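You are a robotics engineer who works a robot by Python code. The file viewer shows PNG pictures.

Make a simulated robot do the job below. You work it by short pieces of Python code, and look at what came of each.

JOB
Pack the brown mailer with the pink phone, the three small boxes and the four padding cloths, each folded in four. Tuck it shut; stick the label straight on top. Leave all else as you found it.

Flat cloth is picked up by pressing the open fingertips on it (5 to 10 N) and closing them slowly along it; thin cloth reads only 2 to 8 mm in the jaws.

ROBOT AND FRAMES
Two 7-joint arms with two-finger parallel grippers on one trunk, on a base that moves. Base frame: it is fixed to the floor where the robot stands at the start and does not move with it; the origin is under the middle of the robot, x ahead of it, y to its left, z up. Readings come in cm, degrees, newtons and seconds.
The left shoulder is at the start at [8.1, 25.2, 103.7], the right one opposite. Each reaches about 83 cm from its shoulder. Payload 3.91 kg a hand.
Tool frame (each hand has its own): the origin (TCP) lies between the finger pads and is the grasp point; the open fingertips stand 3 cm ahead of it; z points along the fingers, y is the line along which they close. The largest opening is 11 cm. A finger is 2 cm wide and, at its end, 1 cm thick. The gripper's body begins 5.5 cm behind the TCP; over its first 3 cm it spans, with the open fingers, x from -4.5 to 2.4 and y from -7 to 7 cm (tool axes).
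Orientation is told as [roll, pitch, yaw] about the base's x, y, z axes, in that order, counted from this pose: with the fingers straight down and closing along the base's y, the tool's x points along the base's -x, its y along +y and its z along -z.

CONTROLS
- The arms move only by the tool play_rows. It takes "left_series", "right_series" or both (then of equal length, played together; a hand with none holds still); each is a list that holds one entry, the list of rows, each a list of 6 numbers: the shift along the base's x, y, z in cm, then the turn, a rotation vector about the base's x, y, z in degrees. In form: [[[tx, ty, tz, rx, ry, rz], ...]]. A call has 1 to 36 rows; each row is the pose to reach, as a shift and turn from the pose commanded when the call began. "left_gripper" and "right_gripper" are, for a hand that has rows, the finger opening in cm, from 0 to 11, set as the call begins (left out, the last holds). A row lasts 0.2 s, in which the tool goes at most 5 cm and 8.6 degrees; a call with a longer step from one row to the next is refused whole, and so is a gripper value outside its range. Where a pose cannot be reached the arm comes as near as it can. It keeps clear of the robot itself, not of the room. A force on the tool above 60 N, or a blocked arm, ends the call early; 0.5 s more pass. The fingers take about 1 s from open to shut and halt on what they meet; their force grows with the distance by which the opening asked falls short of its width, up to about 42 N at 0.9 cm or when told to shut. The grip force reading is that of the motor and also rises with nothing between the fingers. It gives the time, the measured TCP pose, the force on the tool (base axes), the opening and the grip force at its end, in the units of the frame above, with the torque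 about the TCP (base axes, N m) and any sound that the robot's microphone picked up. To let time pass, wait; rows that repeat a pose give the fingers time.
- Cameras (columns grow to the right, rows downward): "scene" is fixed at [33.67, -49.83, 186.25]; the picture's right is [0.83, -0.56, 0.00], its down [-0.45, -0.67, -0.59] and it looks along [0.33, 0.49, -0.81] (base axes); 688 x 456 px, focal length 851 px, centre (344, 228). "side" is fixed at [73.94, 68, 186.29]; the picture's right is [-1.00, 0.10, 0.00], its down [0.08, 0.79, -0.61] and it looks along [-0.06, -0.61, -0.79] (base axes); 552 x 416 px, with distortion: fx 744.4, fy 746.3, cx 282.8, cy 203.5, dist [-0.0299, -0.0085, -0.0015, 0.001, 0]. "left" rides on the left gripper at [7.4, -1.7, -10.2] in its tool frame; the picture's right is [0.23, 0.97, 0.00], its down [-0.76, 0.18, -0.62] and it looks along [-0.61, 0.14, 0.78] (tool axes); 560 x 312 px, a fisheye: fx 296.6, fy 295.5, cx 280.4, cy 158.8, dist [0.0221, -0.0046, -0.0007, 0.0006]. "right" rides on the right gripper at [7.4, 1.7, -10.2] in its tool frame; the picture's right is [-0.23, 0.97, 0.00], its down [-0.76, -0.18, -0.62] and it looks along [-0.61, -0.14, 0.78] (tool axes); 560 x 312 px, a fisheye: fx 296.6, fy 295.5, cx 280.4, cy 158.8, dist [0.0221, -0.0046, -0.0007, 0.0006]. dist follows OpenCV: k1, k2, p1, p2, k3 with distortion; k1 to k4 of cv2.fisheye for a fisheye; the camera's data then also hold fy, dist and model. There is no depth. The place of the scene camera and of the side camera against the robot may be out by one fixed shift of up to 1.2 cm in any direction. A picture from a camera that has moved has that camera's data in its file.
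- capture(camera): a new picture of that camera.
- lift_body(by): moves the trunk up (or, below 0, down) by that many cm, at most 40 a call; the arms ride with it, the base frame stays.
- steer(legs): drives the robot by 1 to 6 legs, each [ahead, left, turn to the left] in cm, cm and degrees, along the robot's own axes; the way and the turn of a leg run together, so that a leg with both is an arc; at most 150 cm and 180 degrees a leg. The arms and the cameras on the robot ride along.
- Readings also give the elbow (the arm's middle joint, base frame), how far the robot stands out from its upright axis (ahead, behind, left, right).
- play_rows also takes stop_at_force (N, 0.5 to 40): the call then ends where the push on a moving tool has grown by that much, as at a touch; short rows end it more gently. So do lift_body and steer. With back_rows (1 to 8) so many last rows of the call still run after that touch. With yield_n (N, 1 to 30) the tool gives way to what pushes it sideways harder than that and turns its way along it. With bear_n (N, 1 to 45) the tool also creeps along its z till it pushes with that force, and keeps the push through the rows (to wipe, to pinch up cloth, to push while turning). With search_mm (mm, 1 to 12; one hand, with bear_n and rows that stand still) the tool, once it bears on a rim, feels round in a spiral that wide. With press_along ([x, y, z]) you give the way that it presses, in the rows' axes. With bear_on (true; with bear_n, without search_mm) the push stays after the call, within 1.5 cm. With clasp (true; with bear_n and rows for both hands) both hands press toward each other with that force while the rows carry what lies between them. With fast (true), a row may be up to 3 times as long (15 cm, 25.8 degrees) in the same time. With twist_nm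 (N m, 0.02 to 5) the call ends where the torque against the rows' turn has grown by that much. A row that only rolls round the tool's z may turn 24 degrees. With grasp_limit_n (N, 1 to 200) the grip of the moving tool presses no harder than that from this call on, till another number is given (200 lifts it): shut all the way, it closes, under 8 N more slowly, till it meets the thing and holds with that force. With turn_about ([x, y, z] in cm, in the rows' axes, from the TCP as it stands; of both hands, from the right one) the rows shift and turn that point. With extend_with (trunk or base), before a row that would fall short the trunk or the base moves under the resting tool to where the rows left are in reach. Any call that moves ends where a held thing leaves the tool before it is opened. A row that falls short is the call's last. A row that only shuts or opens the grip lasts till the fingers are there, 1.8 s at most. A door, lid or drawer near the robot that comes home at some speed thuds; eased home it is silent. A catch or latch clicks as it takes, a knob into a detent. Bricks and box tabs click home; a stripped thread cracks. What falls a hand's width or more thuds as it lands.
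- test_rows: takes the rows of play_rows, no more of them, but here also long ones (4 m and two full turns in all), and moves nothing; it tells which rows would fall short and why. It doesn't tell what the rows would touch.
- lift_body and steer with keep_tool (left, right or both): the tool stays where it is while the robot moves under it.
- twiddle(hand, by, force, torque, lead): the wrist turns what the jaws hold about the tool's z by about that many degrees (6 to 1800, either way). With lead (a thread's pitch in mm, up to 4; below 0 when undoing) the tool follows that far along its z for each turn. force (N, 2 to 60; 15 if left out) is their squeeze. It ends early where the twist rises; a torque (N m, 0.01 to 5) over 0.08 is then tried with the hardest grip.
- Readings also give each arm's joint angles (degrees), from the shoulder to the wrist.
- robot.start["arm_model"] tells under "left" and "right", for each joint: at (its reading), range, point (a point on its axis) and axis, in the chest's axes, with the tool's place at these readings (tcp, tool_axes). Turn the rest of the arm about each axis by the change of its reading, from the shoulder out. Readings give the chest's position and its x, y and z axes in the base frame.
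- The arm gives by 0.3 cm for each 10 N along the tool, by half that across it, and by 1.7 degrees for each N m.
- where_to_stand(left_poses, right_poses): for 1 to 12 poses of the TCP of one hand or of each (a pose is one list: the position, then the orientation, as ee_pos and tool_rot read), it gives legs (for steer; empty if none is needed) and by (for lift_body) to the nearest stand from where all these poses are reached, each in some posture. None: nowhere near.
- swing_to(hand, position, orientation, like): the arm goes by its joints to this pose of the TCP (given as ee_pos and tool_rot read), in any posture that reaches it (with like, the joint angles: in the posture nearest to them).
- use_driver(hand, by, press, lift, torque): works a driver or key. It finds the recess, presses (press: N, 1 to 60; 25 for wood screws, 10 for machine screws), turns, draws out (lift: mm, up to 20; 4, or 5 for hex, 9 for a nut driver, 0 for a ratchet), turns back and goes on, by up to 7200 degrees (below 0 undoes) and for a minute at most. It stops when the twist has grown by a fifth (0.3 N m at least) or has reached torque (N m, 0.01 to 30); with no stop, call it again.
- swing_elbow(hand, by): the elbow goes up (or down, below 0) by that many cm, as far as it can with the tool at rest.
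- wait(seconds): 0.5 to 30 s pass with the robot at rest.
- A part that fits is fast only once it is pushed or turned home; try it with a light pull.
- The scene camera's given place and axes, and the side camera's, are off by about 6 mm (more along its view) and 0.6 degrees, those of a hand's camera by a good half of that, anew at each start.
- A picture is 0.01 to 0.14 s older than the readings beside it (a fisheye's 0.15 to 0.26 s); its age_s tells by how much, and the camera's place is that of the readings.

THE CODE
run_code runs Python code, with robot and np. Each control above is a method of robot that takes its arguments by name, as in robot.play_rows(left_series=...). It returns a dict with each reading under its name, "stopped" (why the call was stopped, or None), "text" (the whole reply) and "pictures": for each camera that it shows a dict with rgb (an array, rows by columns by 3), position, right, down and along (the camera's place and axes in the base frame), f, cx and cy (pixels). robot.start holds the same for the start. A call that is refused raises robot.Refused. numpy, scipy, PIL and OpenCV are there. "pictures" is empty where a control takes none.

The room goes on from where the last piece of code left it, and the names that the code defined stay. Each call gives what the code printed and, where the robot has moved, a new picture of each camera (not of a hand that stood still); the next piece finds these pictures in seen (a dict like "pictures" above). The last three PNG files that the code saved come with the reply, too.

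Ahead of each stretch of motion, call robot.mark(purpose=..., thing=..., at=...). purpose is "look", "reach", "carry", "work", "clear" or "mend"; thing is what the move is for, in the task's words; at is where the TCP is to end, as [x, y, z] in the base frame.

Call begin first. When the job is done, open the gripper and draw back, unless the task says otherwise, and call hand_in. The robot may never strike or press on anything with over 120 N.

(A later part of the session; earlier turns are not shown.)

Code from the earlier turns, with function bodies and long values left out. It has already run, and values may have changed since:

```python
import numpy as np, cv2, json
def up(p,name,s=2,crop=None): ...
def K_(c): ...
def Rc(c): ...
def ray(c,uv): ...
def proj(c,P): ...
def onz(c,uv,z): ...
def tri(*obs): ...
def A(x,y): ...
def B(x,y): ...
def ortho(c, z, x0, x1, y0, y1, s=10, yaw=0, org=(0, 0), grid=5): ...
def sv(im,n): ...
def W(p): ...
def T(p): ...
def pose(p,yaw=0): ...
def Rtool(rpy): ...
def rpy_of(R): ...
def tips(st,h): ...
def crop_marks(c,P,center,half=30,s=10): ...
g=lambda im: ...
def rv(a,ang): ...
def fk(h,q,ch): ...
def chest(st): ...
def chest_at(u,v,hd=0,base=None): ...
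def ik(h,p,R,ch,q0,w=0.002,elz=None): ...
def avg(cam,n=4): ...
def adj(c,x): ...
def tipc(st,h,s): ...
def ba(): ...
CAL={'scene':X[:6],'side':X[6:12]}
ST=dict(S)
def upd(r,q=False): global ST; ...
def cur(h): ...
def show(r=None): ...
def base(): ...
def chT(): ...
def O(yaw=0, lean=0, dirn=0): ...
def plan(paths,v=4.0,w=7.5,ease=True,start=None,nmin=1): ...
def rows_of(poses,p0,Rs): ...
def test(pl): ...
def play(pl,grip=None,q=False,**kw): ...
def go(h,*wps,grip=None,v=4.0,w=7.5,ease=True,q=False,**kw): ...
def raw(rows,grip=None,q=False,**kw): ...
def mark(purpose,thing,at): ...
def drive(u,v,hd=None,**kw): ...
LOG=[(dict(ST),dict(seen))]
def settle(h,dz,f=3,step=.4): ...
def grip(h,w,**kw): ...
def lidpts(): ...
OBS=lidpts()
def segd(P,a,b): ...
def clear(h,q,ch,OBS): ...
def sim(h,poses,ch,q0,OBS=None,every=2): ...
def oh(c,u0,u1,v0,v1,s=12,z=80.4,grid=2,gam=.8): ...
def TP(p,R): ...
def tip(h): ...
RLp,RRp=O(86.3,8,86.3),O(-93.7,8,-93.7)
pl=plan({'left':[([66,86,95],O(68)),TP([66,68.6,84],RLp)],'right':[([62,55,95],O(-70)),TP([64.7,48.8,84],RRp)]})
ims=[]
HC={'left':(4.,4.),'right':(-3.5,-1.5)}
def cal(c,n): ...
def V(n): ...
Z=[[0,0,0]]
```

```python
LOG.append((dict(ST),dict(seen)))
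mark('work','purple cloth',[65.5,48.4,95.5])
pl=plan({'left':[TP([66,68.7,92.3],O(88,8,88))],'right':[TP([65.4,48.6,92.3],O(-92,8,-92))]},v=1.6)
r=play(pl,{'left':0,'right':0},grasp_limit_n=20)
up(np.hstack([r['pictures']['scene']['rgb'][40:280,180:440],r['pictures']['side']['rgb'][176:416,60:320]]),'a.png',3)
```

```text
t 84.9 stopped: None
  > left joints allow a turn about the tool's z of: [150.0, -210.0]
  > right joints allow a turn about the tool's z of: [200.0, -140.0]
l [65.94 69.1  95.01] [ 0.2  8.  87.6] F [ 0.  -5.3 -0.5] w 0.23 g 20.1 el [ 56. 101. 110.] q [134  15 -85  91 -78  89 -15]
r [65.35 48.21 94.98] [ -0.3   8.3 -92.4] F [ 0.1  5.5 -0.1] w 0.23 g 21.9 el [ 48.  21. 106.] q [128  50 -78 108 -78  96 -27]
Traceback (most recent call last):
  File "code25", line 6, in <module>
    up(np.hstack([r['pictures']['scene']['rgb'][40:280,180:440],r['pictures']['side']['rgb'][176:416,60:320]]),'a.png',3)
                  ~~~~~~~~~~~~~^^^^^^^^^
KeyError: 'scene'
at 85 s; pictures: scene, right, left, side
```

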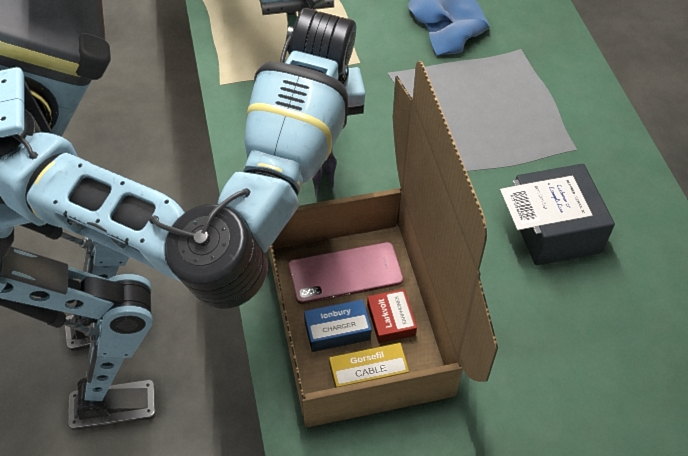

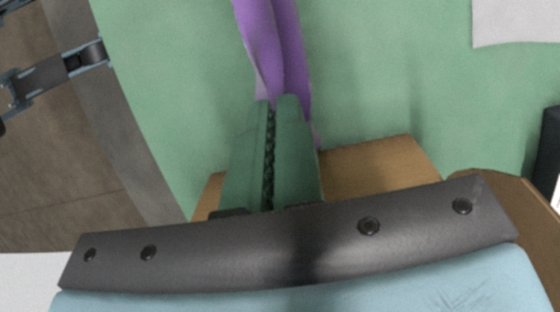

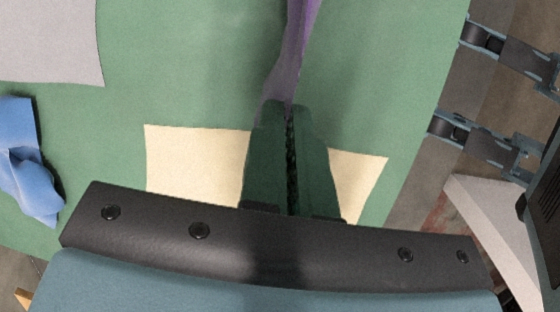

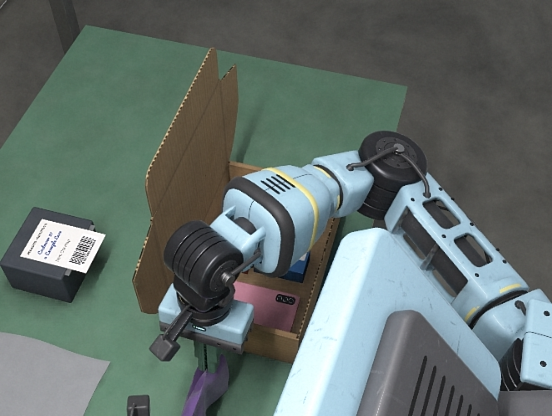

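```python
LOG.append((dict(ST),dict(seen)))
def pitch(R,a): return rv([0,1,0],np.radians(a))@R     # a<0: wrist leans toward the robot
def laydown(vL,vR,prof,RL=O(90,8,90),RR=O(-90,8,-90),v=2.0):
    return plan({'left':[TP([u,vL,z],pitch(RL,a)) for u,z,a in prof],'right':[TP([u,vR,z],pitch(RR,a)) for u,z,a in prof]},v=v,w=5)
print(tip('left'),tip('right'))
prof=[(67.3,92.2,-8),(65.3,90.8,-10),(61.5,87.8,-13),(57.5,84,-17),(54.8,81.4,-20)]
pl=laydown(68.5,48.95,prof)
sim('right',pl['right'],chT(),ST['right_joint angles'],OBS,3)
if 'every row' in test(pl):
    mark('work','purple cloth',pl['right'][-1][0]);play(pl)
```

```text
[65.92 68.69 92.04] [65.35 48.65 92.01]
0 [66.  48.3 95.1] err 0.0 [128  49 -78 108 -80  95 -28] ('hand', np.float64(2.8), array([ 47.83,  21.34, 106.25]))
3 [64.5 48.5 93.5] err 0.0 [127  53 -79 118 -87  90 -25] ('hand', np.float64(5.1), array([ 46.19,  19.71, 105.53]))
6 [59.9 48.5 89.9] err 0.0 [123  59 -80 132 -95  85 -18] ('hand', np.float64(10.1), array([ 43.69,  17.64, 104.03]))
9 [55.6 48.5 85.9] err 0.0 [ 118   64  -84  144 -107   82  -10] ('hand', np.float64(14.9), array([ 41.48,  16.19, 102.29]))
11 [53.8 48.5 84.2] err 1.9 [ 132   63 -103  144 -110   73   -7] ('hand', np.float64(15.0), array([ 41.68,  16.34, 105.46]))
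12 rows: right hand would fall short: row 11, 12 (row 11: joint 4 at its end (1 is at the shoulder); short by 1.5 cm and 1.0 degrees; the last pose is in reach with the trunk moved by 10.0 cm; with extend_with the robot looks for a place from which the rows are in reach)
at 86 s; pictures: scene, side
```

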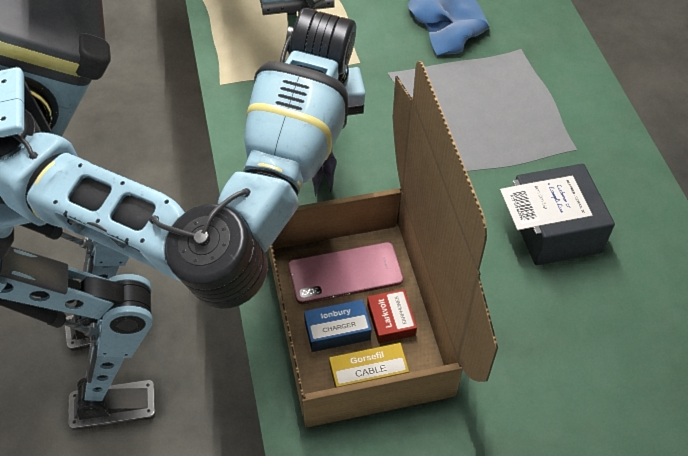

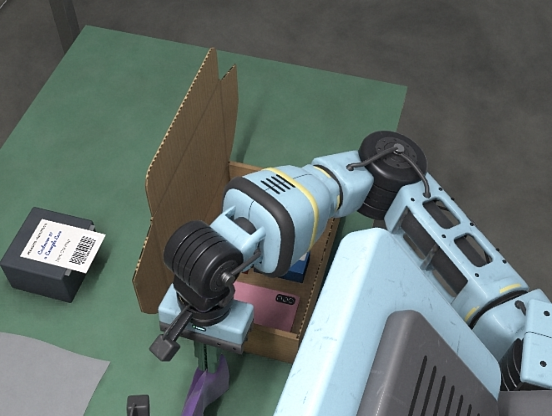

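```python
mark('work','purple cloth',[53.5,49,84])
drive(9.5,69.7,keep_tool='both')
prof=[(67.6,92.2,-10),(65.6,90.8,-14),(61.8,87.8,-20),(57.8,84,-26),(55,81.4,-30)]
pl=laydown(69.1,49.5,prof)
if 'every row' in test(pl): play(pl)
```

```text
t 88.0 stopped: None
l [66.06 69.11 94.93] [ 0.3  8.  87.5] F [-0.1 -4.4 -0.4] w 0.23 g 19.9 el [ 51.  98. 109.] q [133  10 -86  74 -79  91 -28]
r [65.48 48.24 94.96] [ -0.3   8.3 -92.4] F [ 0.3  4.6 -0.1] w 0.23 g 22.2 el [ 44.  24. 106.] q [128  42 -79  92 -81  98 -36]
base (array([ 9.51, 69.76]), 0.09999999999999787) [62.0, 32.0, 35.0, 53.0]
13 rows: every row is in reach
t 91.1 stopped: None
  > left joints allow a turn about the tool's z of: [220.0, -180.0]
  > right joints allow a turn about the tool's z of: [190.0, -170.0]
l [53.46 69.53 84.02] [-30.3   6.8  86.1] F [ 0.7 -0.7  0.3] w 0.23 g 20.1 el [ 50. 102. 106.] q [ 128   17 -101  124 -123   82   21]
r [53.46 49.11 84.01] [ 29.9   7.  -86.2] F [ 0.9  1.5 -0.1] w 0.23 g 22.2 el [ 36.  17. 101.] q [ 112   62  -86  142 -126   77   -9]
at 91 s; pictures: scene, right, left, side
```

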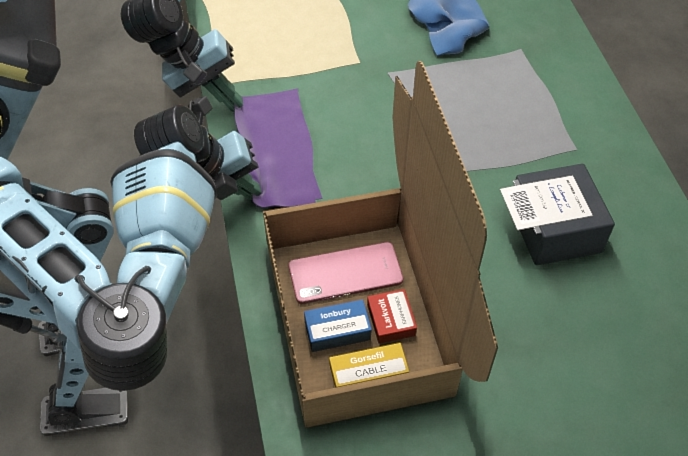

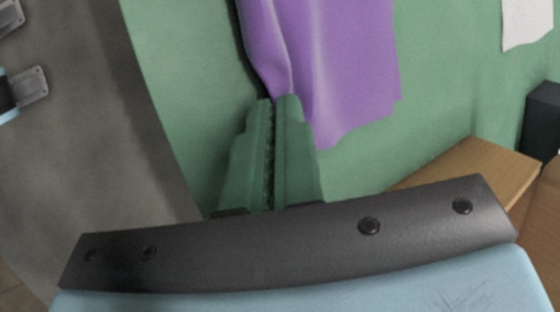

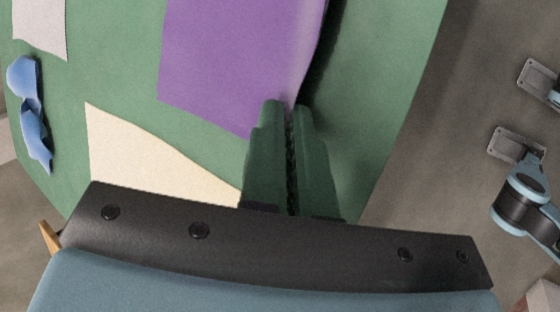

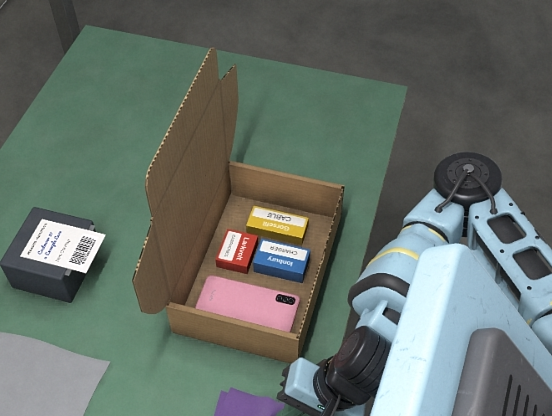

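```python
LOG.append((dict(ST),dict(seen)))
mark('clear','purple cloth',[51,49,88])
raw({'left':Z,'right':Z},grip={'left':1.4,'right':1.4},q=True)
pl=laydown(69.1,49.5,[(53,82.6,-25),(51.3,85,-19)],v=1.5)
assert 'every row' in test(pl)
play(pl,{'left':3,'right':3},q=True)
mark('reach','purple cloth',[59.5,59.3,84])
pl=plan({'left':[([53,77,93],O(88,6,120)),([58,90,96],O(85,5,90))],'right':[([53,52,93],O(-65,5,180)),([59.5,59.3,92],O(0))]})
if 'every row' in test(pl): play(pl,{'left':5,'right':5})
```

```text
5 rows: every row is in reach
15 rows: every row is in reach
t 96.5 stopped: None
  > left joints allow a turn about the tool's z of: [140.0, -210.0]
  > right joints allow a turn about the tool's z of: [280.0, -60.0]
l [58.01 90.04 95.97] [-0.6  5.1 85.3] F [ 0.2 -0.  -0.2] w 5.04 g 0.1 el [ 42. 117. 108.] q [134  47 -83 109 -76  96 -30]
r [59.53 59.29 91.98] [-0.2 -0.1  0. ] F [ 0.1 -0.4  0.2] w 5.04 g 0.0 el [ 48.  31. 105.] q [ 126   29  -80  102  -86  100 -106]
at 97 s; pictures: scene, right, left, side
```

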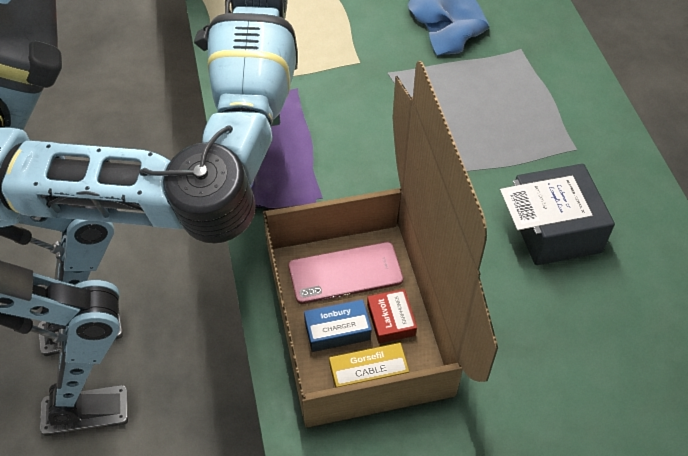

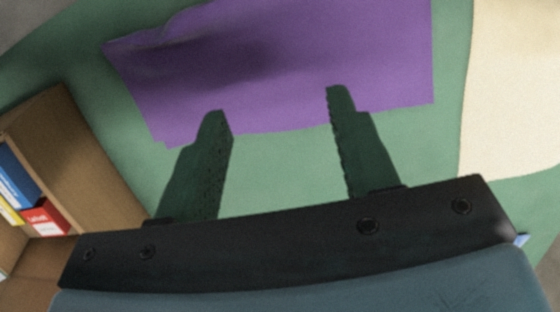

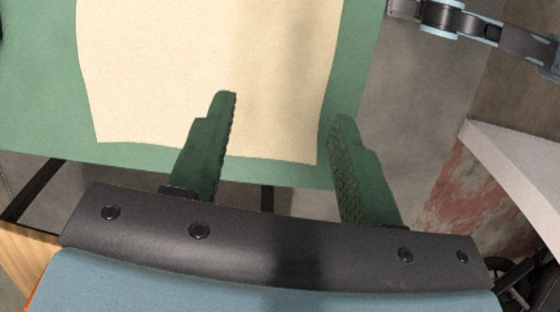

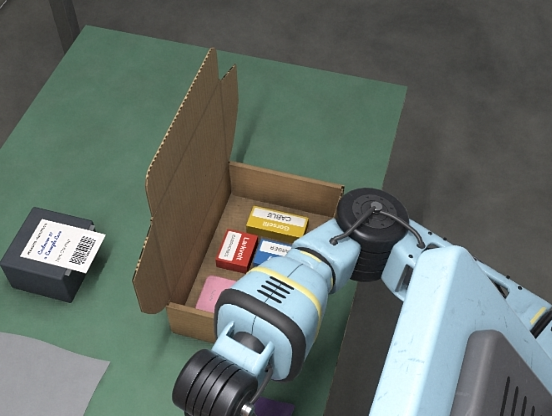

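```python
LOG.append((dict(ST),dict(seen)))
sv(np.hstack([oh(V('right'),48,72,42,78,22,z=80.6,gam=.6),oh(V('scene'),48,72,42,78,22,z=80.6,gam=.6)]),'a.png')
print('cream',T(onz(V('left'),[(97,141),(316,164)],80.4)))
```

```text
cream [[ 77.95 100.62  80.4 ]
 [ 52.91 100.3   80.4 ]]
at 97 s; pictures: a.png
```

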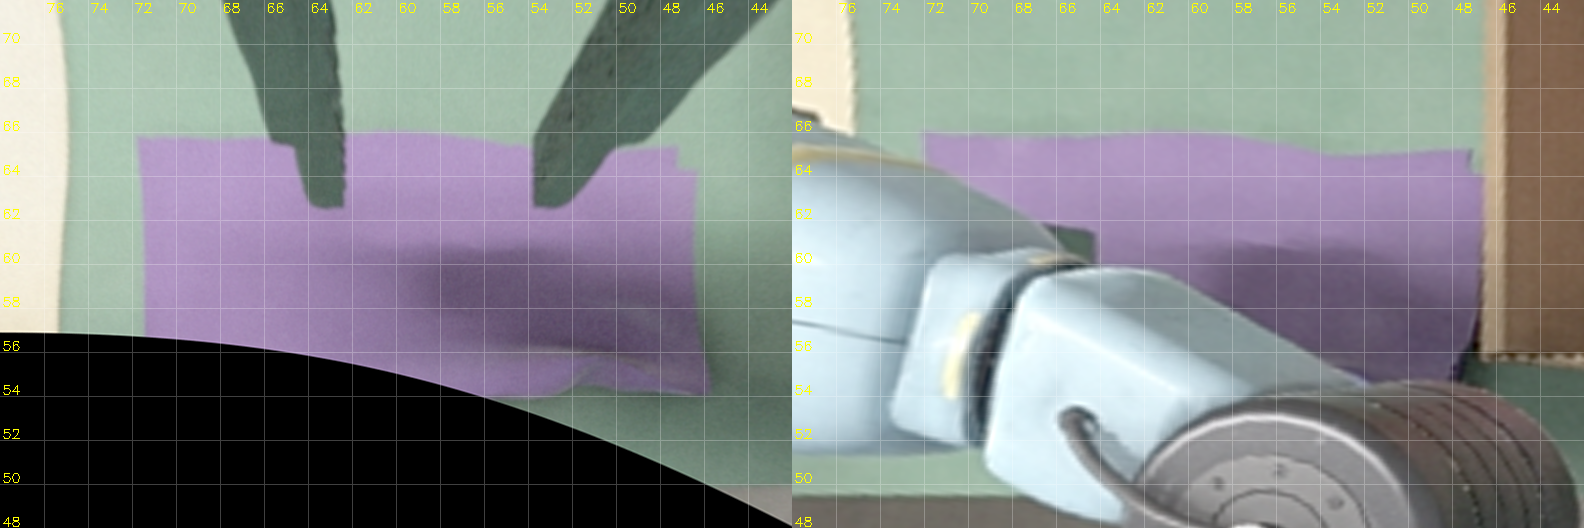

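```python
def pinch(hs,f=7):
    raw({h:Z*4 for h in hs},bear_n=f,q=True);print('pressed',[tip(h) for h in hs])
    r=raw({h:Z for h in hs},grip={h:0 for h in hs},bear_n=f,grasp_limit_n=7.5,q=True)
    print('pinched',[(ST[h+'_width'],ST[h+'_grip_force']) for h in hs],r['stopped'],r['t']);return r
go('right',TP([59.7,59.25,81.3],O(0)),grip=6,v=3,q=True)
mark('work','purple cloth',[59.7,59.25,95])
pinch(['right'],8);show()
```

```text
pressed [array([59.72, 59.26, 80.43])]
pinched [(1.38, 5.3)] None 102.6
l [57.95 89.99 95.95] [-0.7  5.1 85.3] F [ 0.2  0.2 -0.1] w 5.04 g 0.0 el [ 42. 117. 109.] q [135  47 -84 110 -76  96 -31]
r [59.74 59.3  83.43] [ 0.2 -0.2  0. ] F [-0.5 -0.7  8.8] w 1.38 g 5.3 el [ 48.  31. 101.] q [ 118   30  -86  103  -94   92 -107]
at 103 s; pictures: scene, right, side
```

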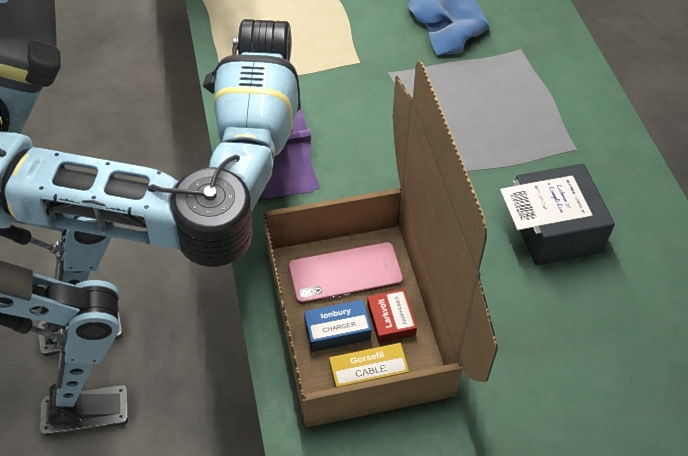

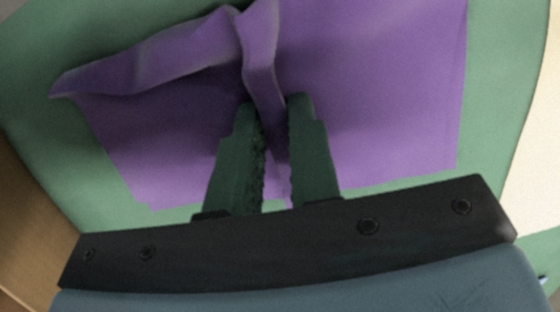

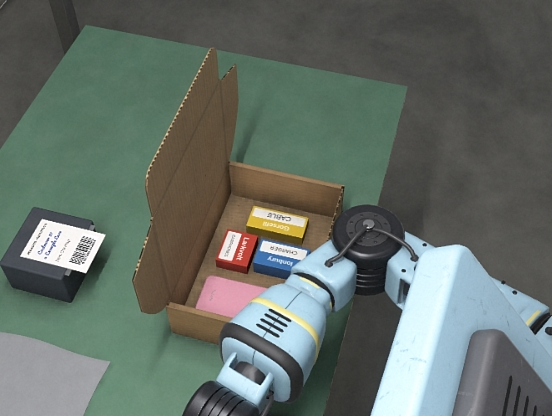

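```python
LOG.append((dict(ST),dict(seen)))
up(g(seen['right']['rgb']),'a.png',3)
r=raw({'right':Z},grip={'right':0},grasp_limit_n=20)
go('right',TP([59.7,59.25,93],O(0)),v=1.8)
```

```text
t 102.9 stopped: None
  > right joints allow a turn about the tool's z of: [280.0, -60.0]
l [57.97 89.99 95.93] [-0.7  5.1 85.3] F [ 0.1  0.3 -0.1] w 5.04 g 0.0 el [ 42. 117. 109.] q [135  47 -84 110 -76  96 -31]
r [59.74 59.31 83.44] [ 0.3  0.  -0.1] F [ 0.9 -0.5  6.5] w 1.25 g 14.1 el [ 48.  31. 101.] q [ 118   30  -86  103  -94   92 -107]
t 105.2 stopped: None
  > right joints allow a turn about the tool's z of: [290.0, -60.0]
l [58.01 89.99 95.9 ] [-0.6  5.1 85.3] F [-0.   0.3 -0.3] w 5.04 g 0.0 el [ 42. 117. 109.] q [134  47 -84 110 -76  96 -31]
r [59.64 59.26 95.7 ] [-0.3  0.1  0. ] F [ 0.2 -0.2 -0.2] w 1.22 g 16.6 el [ 48.  31. 109.] q [ 132   29  -82  100  -80  101 -107]
at 105 s; pictures: scene, right, side, a.png
```

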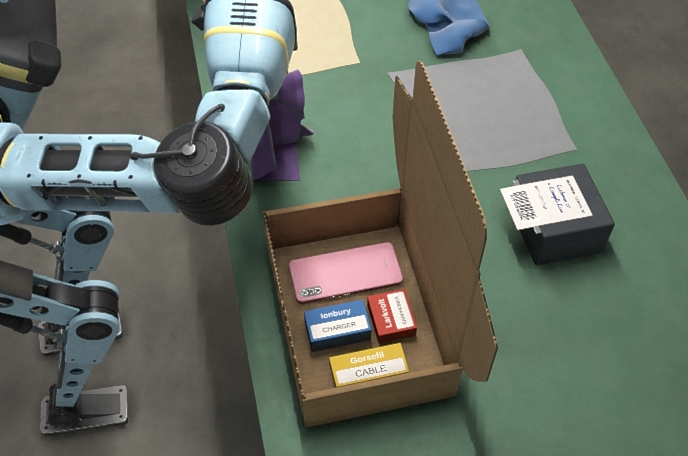

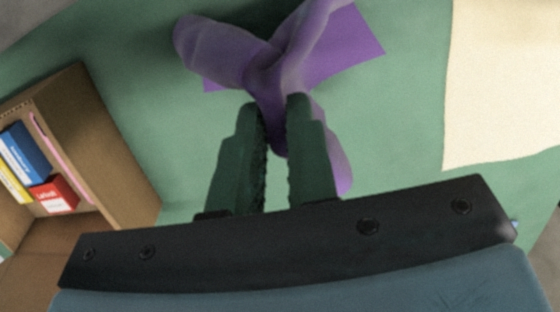

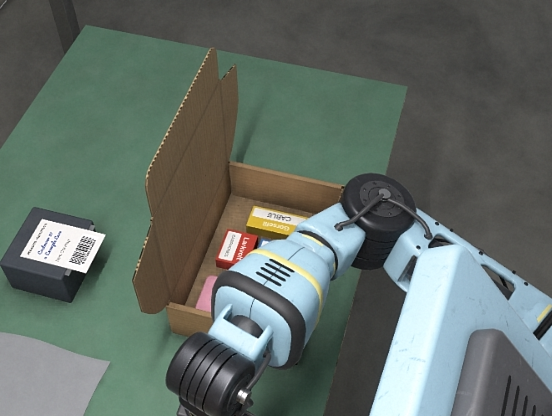

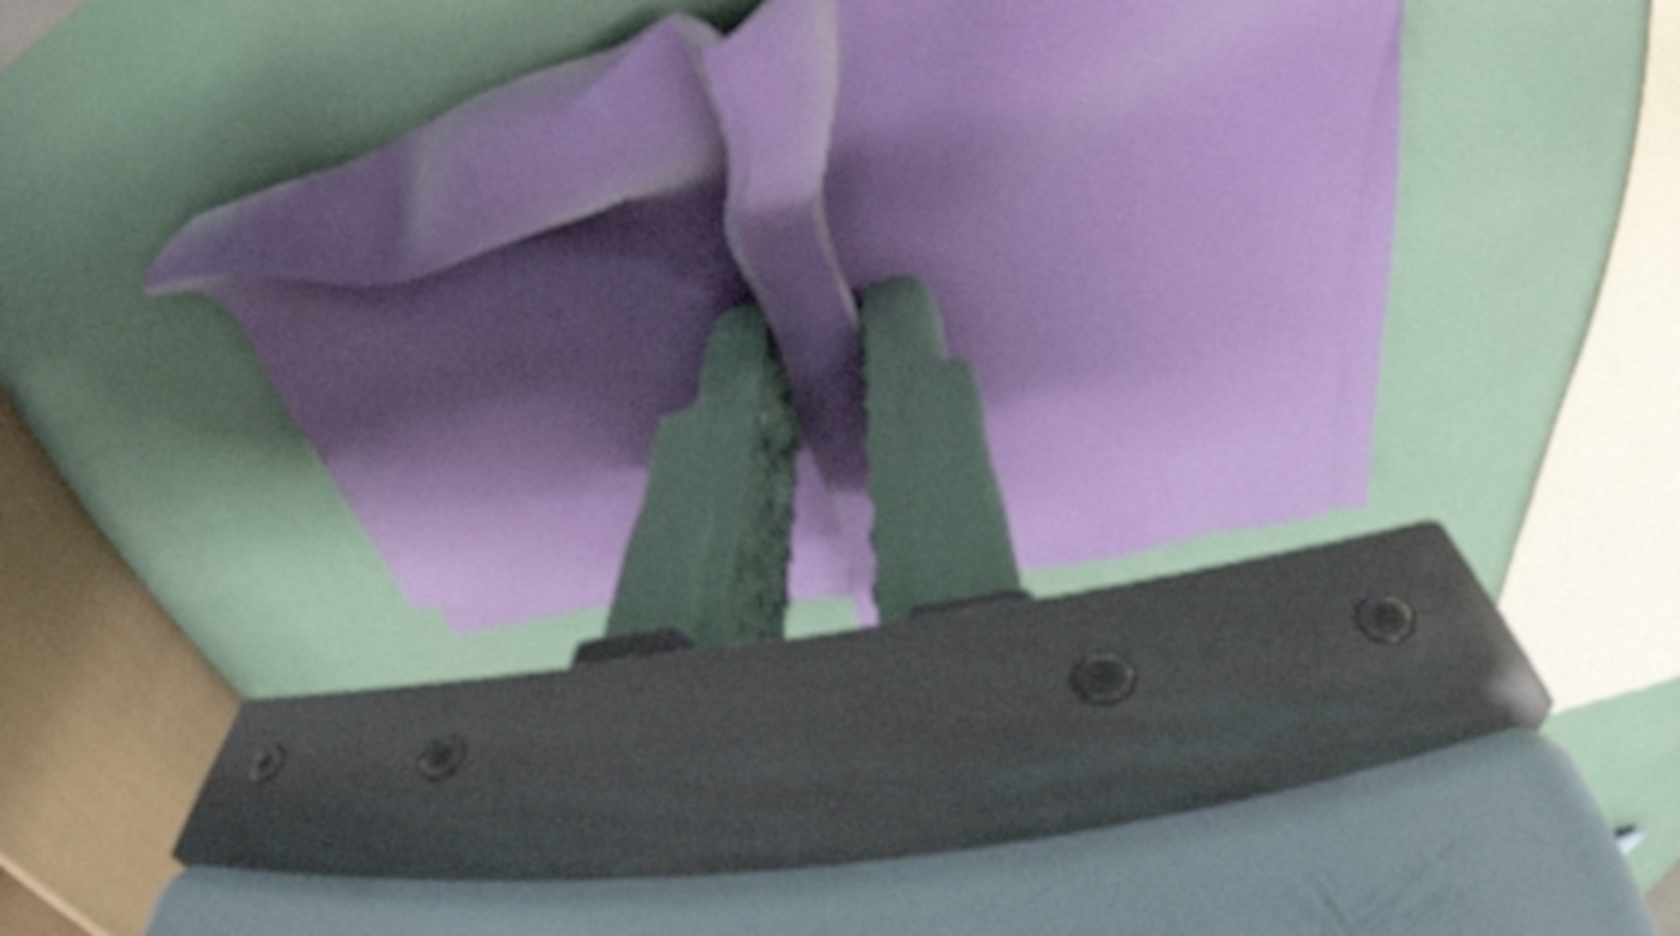

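```python
LOG.append((dict(ST),dict(seen)))
a=cv2.resize(g(seen['scene']['rgb'])[50:200,220:340],None,fx=6,fy=6,interpolation=cv2.INTER_CUBIC)
b=cv2.resize(g(seen['right']['rgb'])[0:225,150:410],None,fx=4,fy=4,interpolation=cv2.INTER_CUBIC)
sv(np.hstack([a,b]),'a.png')
print(T(onz(V('right'),[(385,53),(203,91),(352,3)],80.4)),T(onz(V('scene'),[(299,180)],80.4)))
```

```text
[[62.19 68.6  80.4 ]
 [62.32 51.27 80.4 ]
 [57.18 66.13 80.4 ]] [62.38 51.71 80.4 ]
at 105 s; pictures: a.png
```

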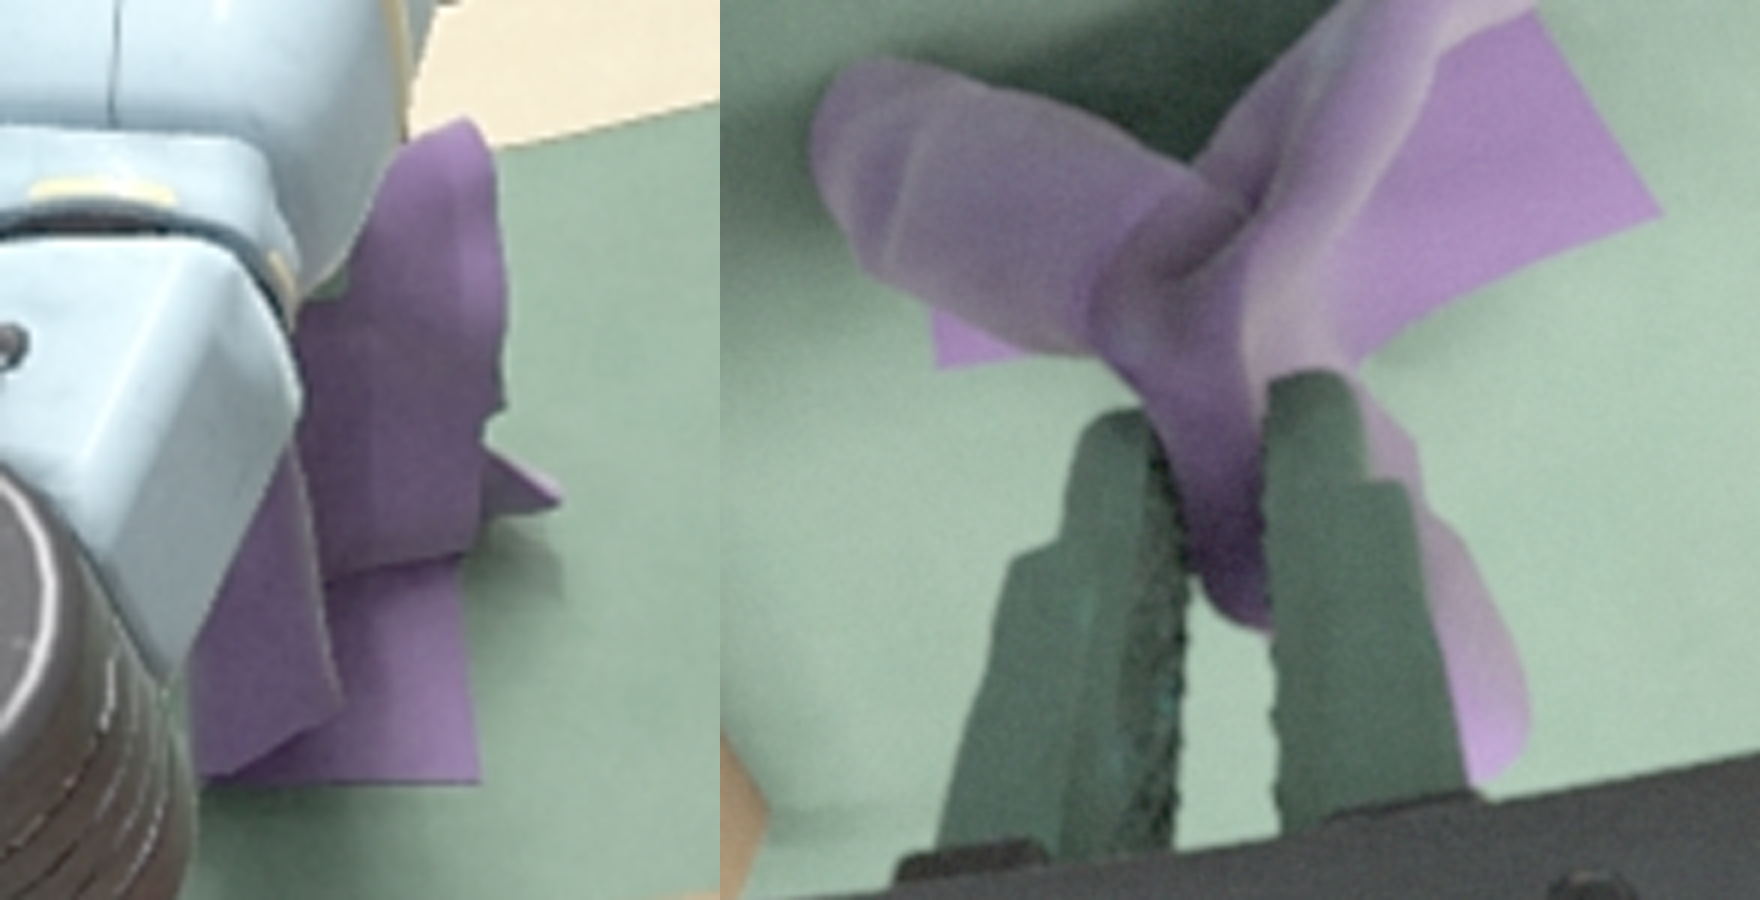

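```python
for i,(s,p) in enumerate(LOG): print(i,s['t'],list(p))
def ce(im,box,s): 
    x=im[box[1]:box[3],box[0]:box[2]].astype(float);x=cv2.GaussianBlur(x,(0,0),.7);lo,hi=np.percentile(x,1),np.percentile(x,99.7)
    return cv2.resize((255*np.clip((x-lo)/(hi-lo),0,1)**.8).astype(np.uint8),None,fx=s,fy=s,interpolation=cv2.INTER_CUBIC)
a=ce(LOG[8][1]['right']['rgb'],(190,0,370,130),4)
b=ce(LOG[11][1]['right']['rgb'],(90,0,330,130),4)
c=ce(LOG[10][1]['right']['rgb'],(220,0,400,160),4)
d=ce(LOG[9][1]['right']['rgb'],(160,0,400,160),4)
sv(np.vstack([np.hstack([a,b]),np.hstack([c,d])]),'a.png')
P=LOG[12][1]['right'];print(T(onz(cal(P,'right'),[(49,96),(134,93),(210,66),(241,58),(243,75),(273,68),(235,18),(278,15)],82.3)))
```

```text
0 1.9 ['scene', 'right', 'left', 'side']
1 5.9 ['scene', 'right', 'left', 'side']
2 13.4 ['scene', 'right', 'left', 'side']
3 20.1 ['scene', 'right', 'left', 'side']
4 34.8 ['scene', 'right', 'left', 'side']
5 53.8 ['scene', 'right', 'left', 'side']
6 74.0 ['scene', 'right', 'left', 'side']
7 76.9 ['scene', 'right', 'left', 'side']
8 82.7 ['scene', 'right', 'left', 'side']
9 84.9 ['scene', 'right', 'left', 'side']
10 91.1 ['scene', 'right', 'left', 'side']
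11 96.5 ['scene', 'right', 'left', 'side']
12 102.6 ['scene', 'right', 'left', 'side']
13 105.2 ['scene', 'right', 'left', 'side']
[[54.52 48.86 82.3 ]
 [55.95 53.68 82.3 ]
 [55.79 57.45 82.3 ]
 [55.79 58.74 82.3 ]
 [56.52 58.62 82.3 ]
 [56.51 59.85 82.3 ]
 [54.18 58.98 82.3 ]
 [54.47 60.53 82.3 ]]
at 105 s; pictures: a.png
```

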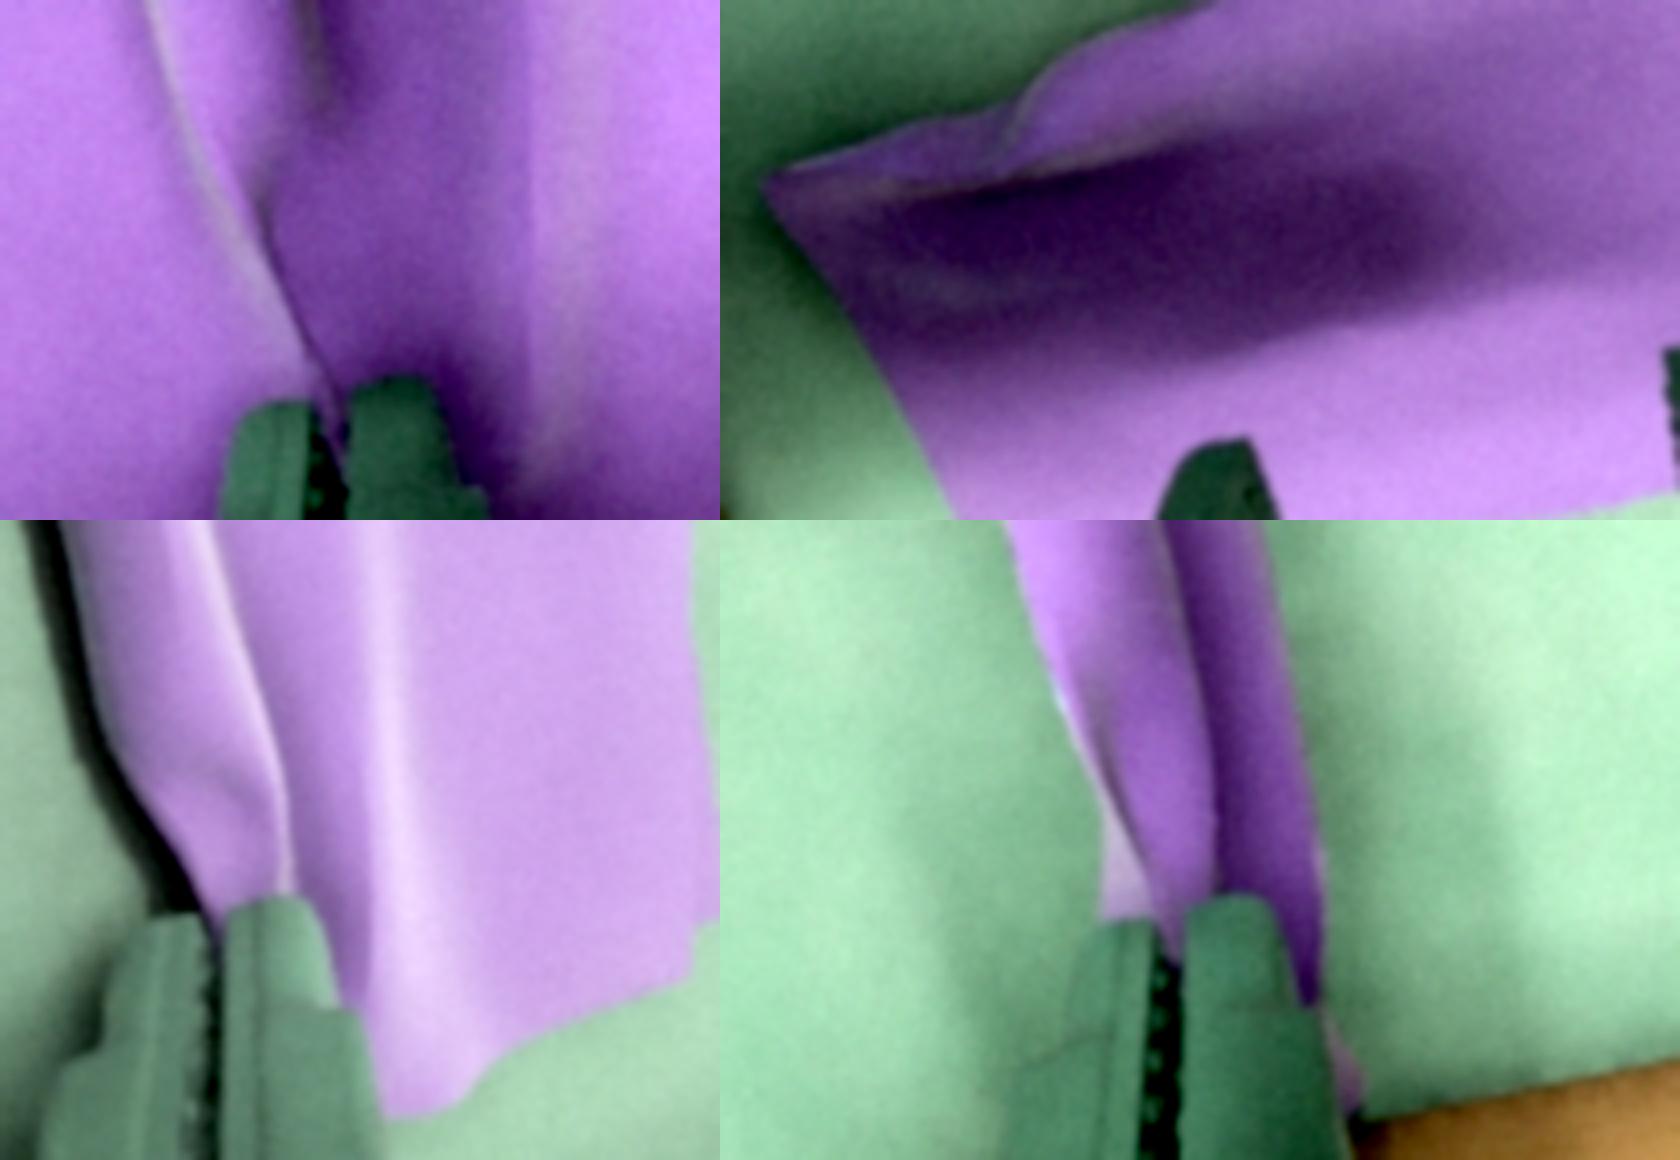

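```python
mark('mend','purple cloth',[56,60,85.5])
pl=plan({'right':[TP([60.5,59.5,100],O(0)),TP([66,60,103],O(0,4,180)),TP([76,60,102.5],O(0,8,180))]},v=3)
sim('right',pl['right'],chT(),ST['right_joint angles'],OBS,3)
if 'every row' in test(pl): play(pl)
```

```text
0 [59.7 59.3 96.9] err 0.0 [ 133   28  -82   99  -79  102 -107] ('hand', np.float64(13.0), array([ 47.97,  31.57, 109.35]))
3 [ 61.5  59.7 104.2] err 0.0 [ 140   24  -79   89  -76  108 -112] ('hand', np.float64(12.4), array([ 47.91,  33.74, 113.09]))
6 [ 69.4  60.  106. ] err 0.0 [ 142   17  -81   69  -83  106 -126] ('hand', np.float64(9.6), array([ 48.72,  37.86, 114.3 ]))
9 [ 75.6  60.  105.5] err 0.0 [ 141    9  -84   48  -88  102 -139] ('hand', np.float64(8.7), array([ 49.41,  42.71, 114.28]))
10 rows: every row is in reach
t 107.9 stopped: None
  > right joints allow a turn about the tool's z of: [310.0, -30.0]
l [58.   89.99 95.92] [-0.7  5.1 85.3] F [ 0.1  0.4 -0.2] w 5.04 g 0.0 el [ 42. 117. 109.] q [135  47 -84 109 -76  96 -31]
r [ 75.57  59.94 105.42] [ 0.2 -8.   0.1] F [ 0.2  0.2 -0.1] w 1.17 g 19.7 el [ 49.  43. 115.] q [ 144    9  -89   48  -83  100 -140]
at 108 s; pictures: scene, right, side
```

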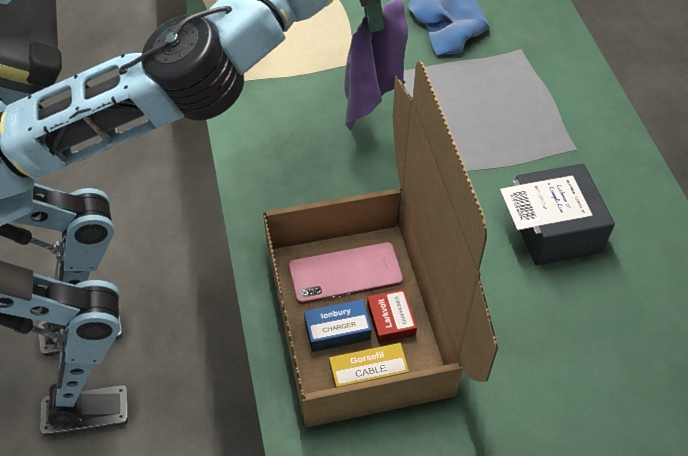

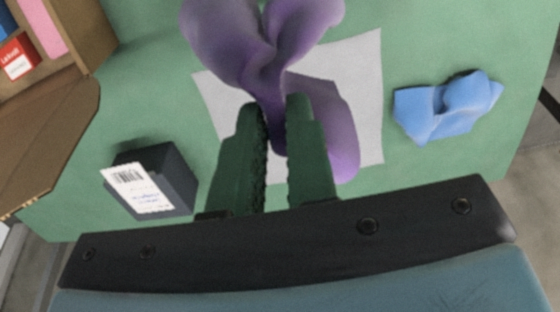

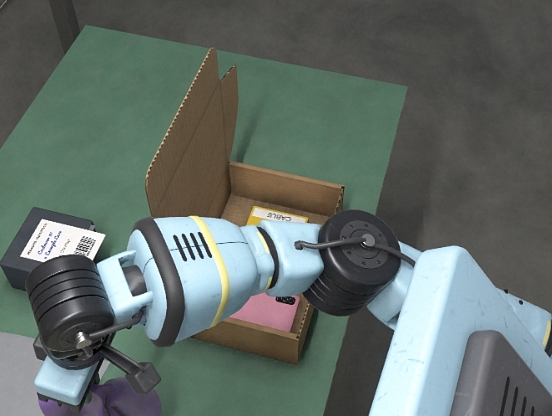

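```python
LOG.append((dict(ST),dict(seen)))
sv(oh(V('right'),84,108,68,100,30,z=81.5,gam=.8),'a.png')
pl=plan({'right':[TP([72.5,60,99.8],O(0,8,180)),TP([64,60,92],O(0,8,180)),TP([54.5,60,83.2],O(0,12,180))]},v=2.2)
if 'every row' in test(pl): play(pl)
```

```text
15 rows: every row is in reach
t 112.7 stopped: None
  > right joints allow a turn about the tool's z of: [260.0, -80.0]
l [57.99 89.96 95.96] [-0.7  5.1 85.3] F [ 0.  -0.1 -0.4] w 5.04 g 0.1 el [ 42. 117. 109.] q [135  47 -84 109 -76  96 -31]
r [53.87 60.01 86.19] [ -0.  -11.9  -0.1] F [ 1.1  0.1 -0.2] w 1.17 g 19.9 el [ 47.  29. 108.] q [133  32 -98 123 -97  84 -88]
at 113 s; pictures: scene, right, side, a.png
```

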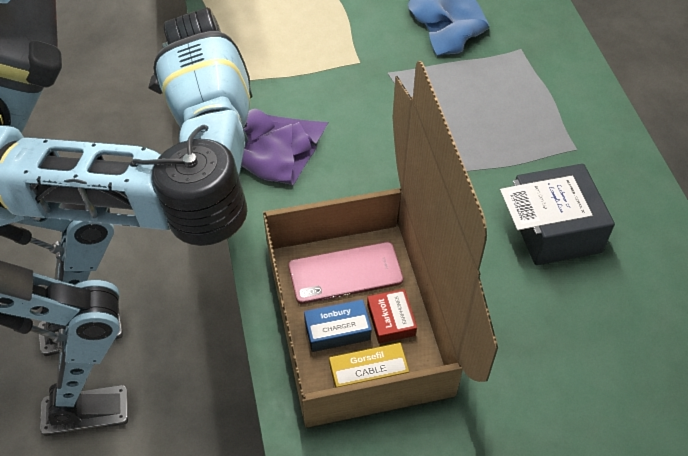

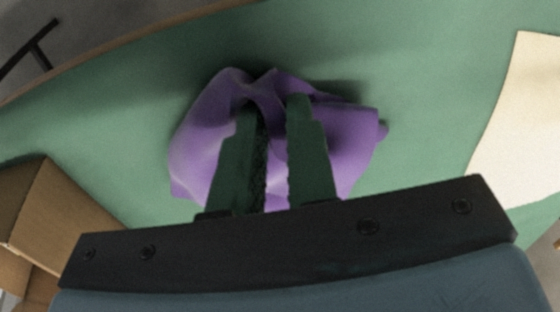

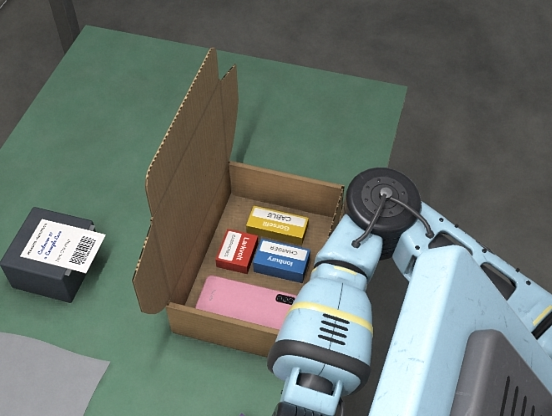

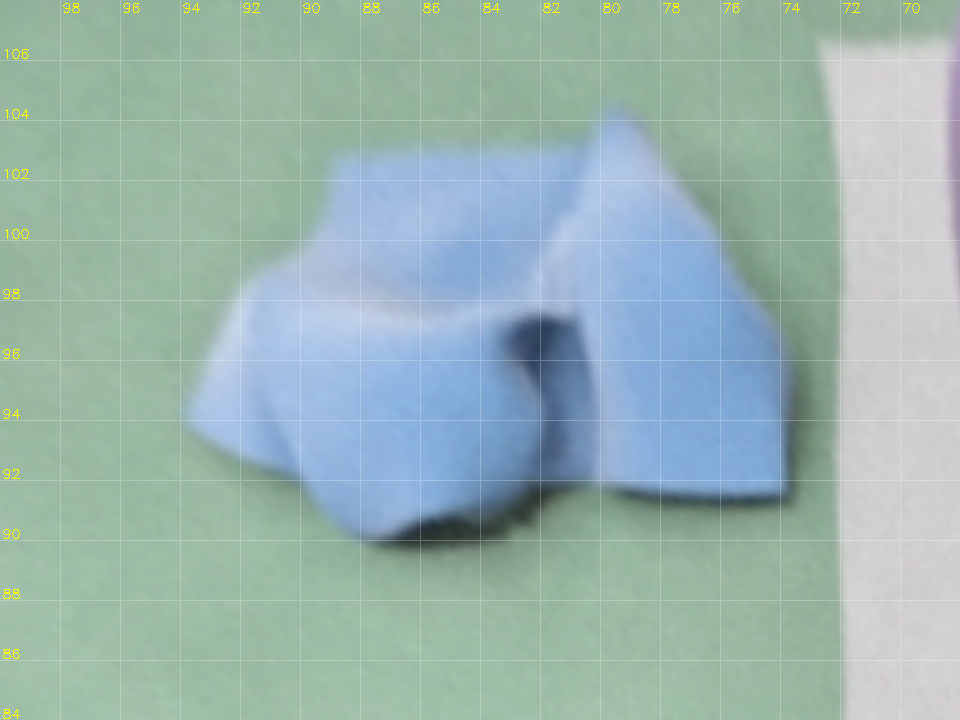

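```python
LOG.append((dict(ST),dict(seen)))
mark('mend','purple cloth',[66,56,96])
grip('right',3.5)
go('right',([53.5,60,91],O(0,10,180)),([60,57,97],O(-10,2,180)),([68,55,97],O(-20)),grip=4.5,v=3)
a=avg('right',3);b=avg('scene',3)
sv(np.hstack([oh(cal(a,'right'),50,76,46,74,28,z=81,gam=.6),oh(cal(b,'scene'),50,76,46,74,28,z=81,gam=.6)]),'a.png')
```

```text
grip 3.46 0.0
t 115.8 stopped: None
  > right joints allow a turn about the tool's z of: [290.0, -60.0]
l [58.   89.97 95.91] [-0.7  5.1 85.3] F [ 0.2  0.2 -0.1] w 5.04 g 0.0 el [ 42. 117. 109.] q [134  47 -84 110 -76  96 -31]
r [67.94 55.01 97.  ] [ -0.1  -0.2 -19.9] F [-0.1 -0.4  0.2] w 4.47 g 0.1 el [ 48.  32. 112.] q [ 139   27  -92   81  -78   97 -106]
at 116 s; pictures: scene, right, side, a.png
```

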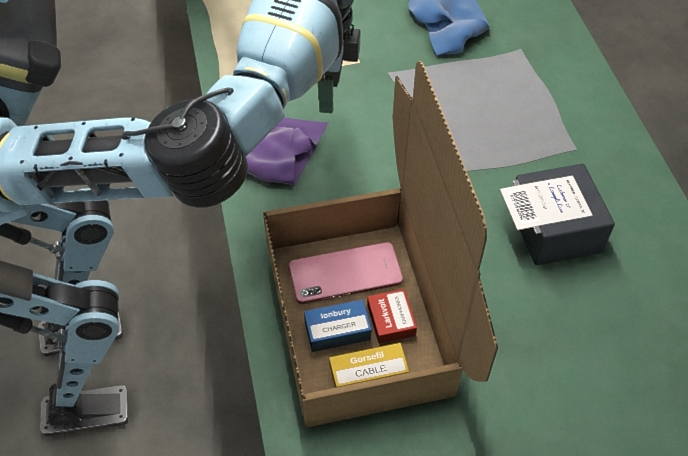

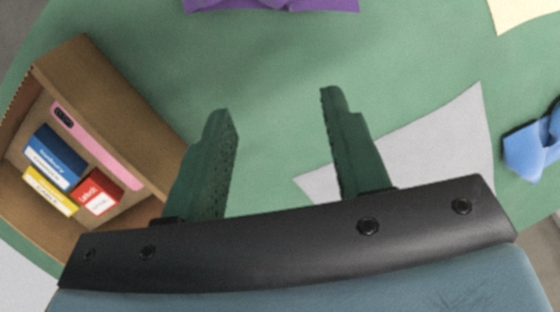

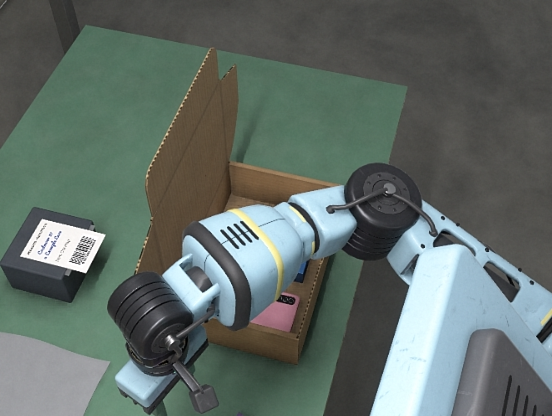

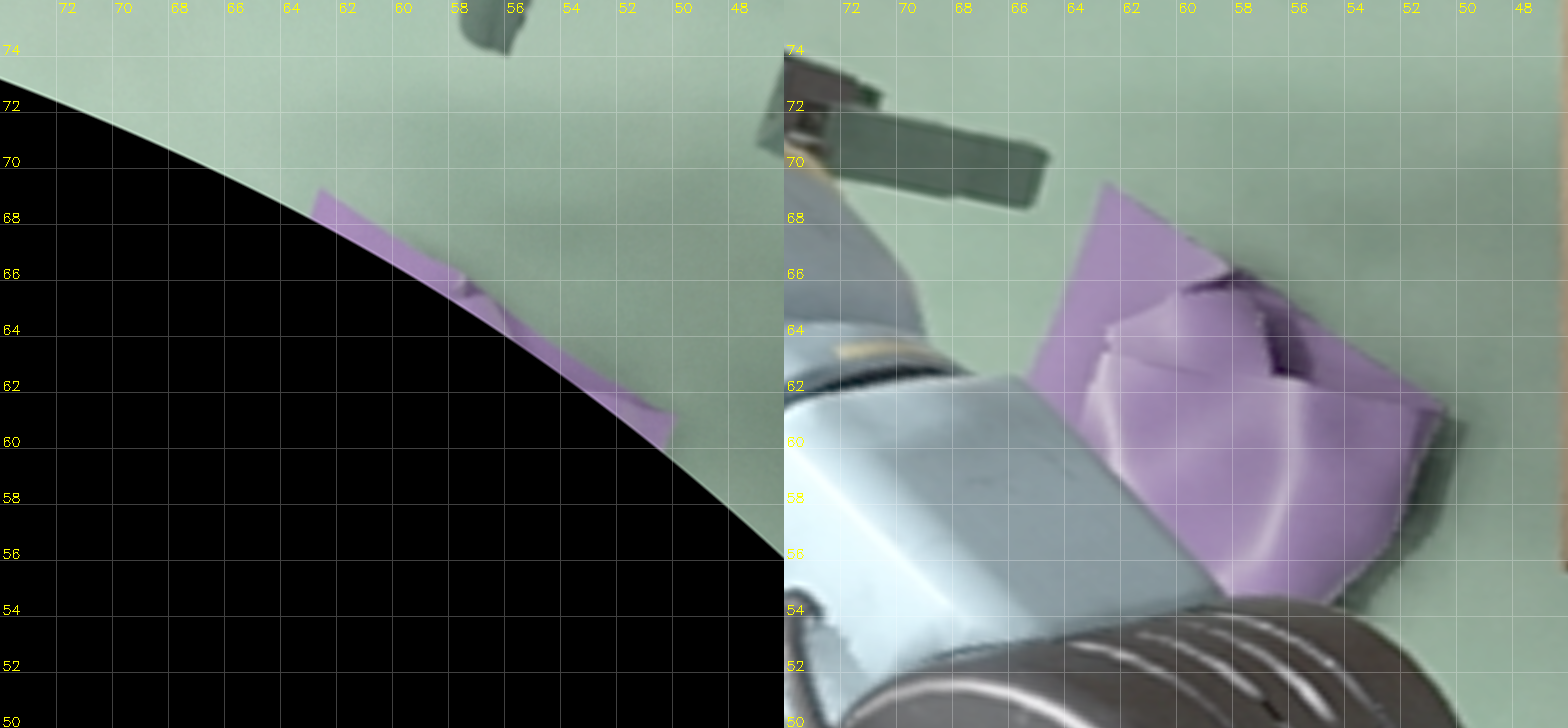

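```python
LOG.append((dict(ST),dict(seen)))
mark('mend','purple cloth',[64,57,91])
go('right',([64.5,56.5,91],O(-20)),grip=7,v=3)
a=avg('right',3)
up(g(a['rgb']),'a.png',4,(100,0,480,200))
RA=cal(a,'right')
```

```text
t 117.0 stopped: None
  > right joints allow a turn about the tool's z of: [290.0, -70.0]
l [58.   89.99 95.92] [-0.7  5.1 85.3] F [ 0.2  0.1 -0.2] w 5.04 g 0.1 el [ 42. 117. 109.] q [134  47 -84 110 -76  96 -31]
r [64.49 56.49 91.05] [ -0.2   0.1 -19.9] F [ 0.1 -0.3  0.5] w 6.97 g 0.1 el [ 48.  31. 109.] q [134  30 -93  92 -81  92 -98]
at 117 s; pictures: scene, right, side, a.png
```

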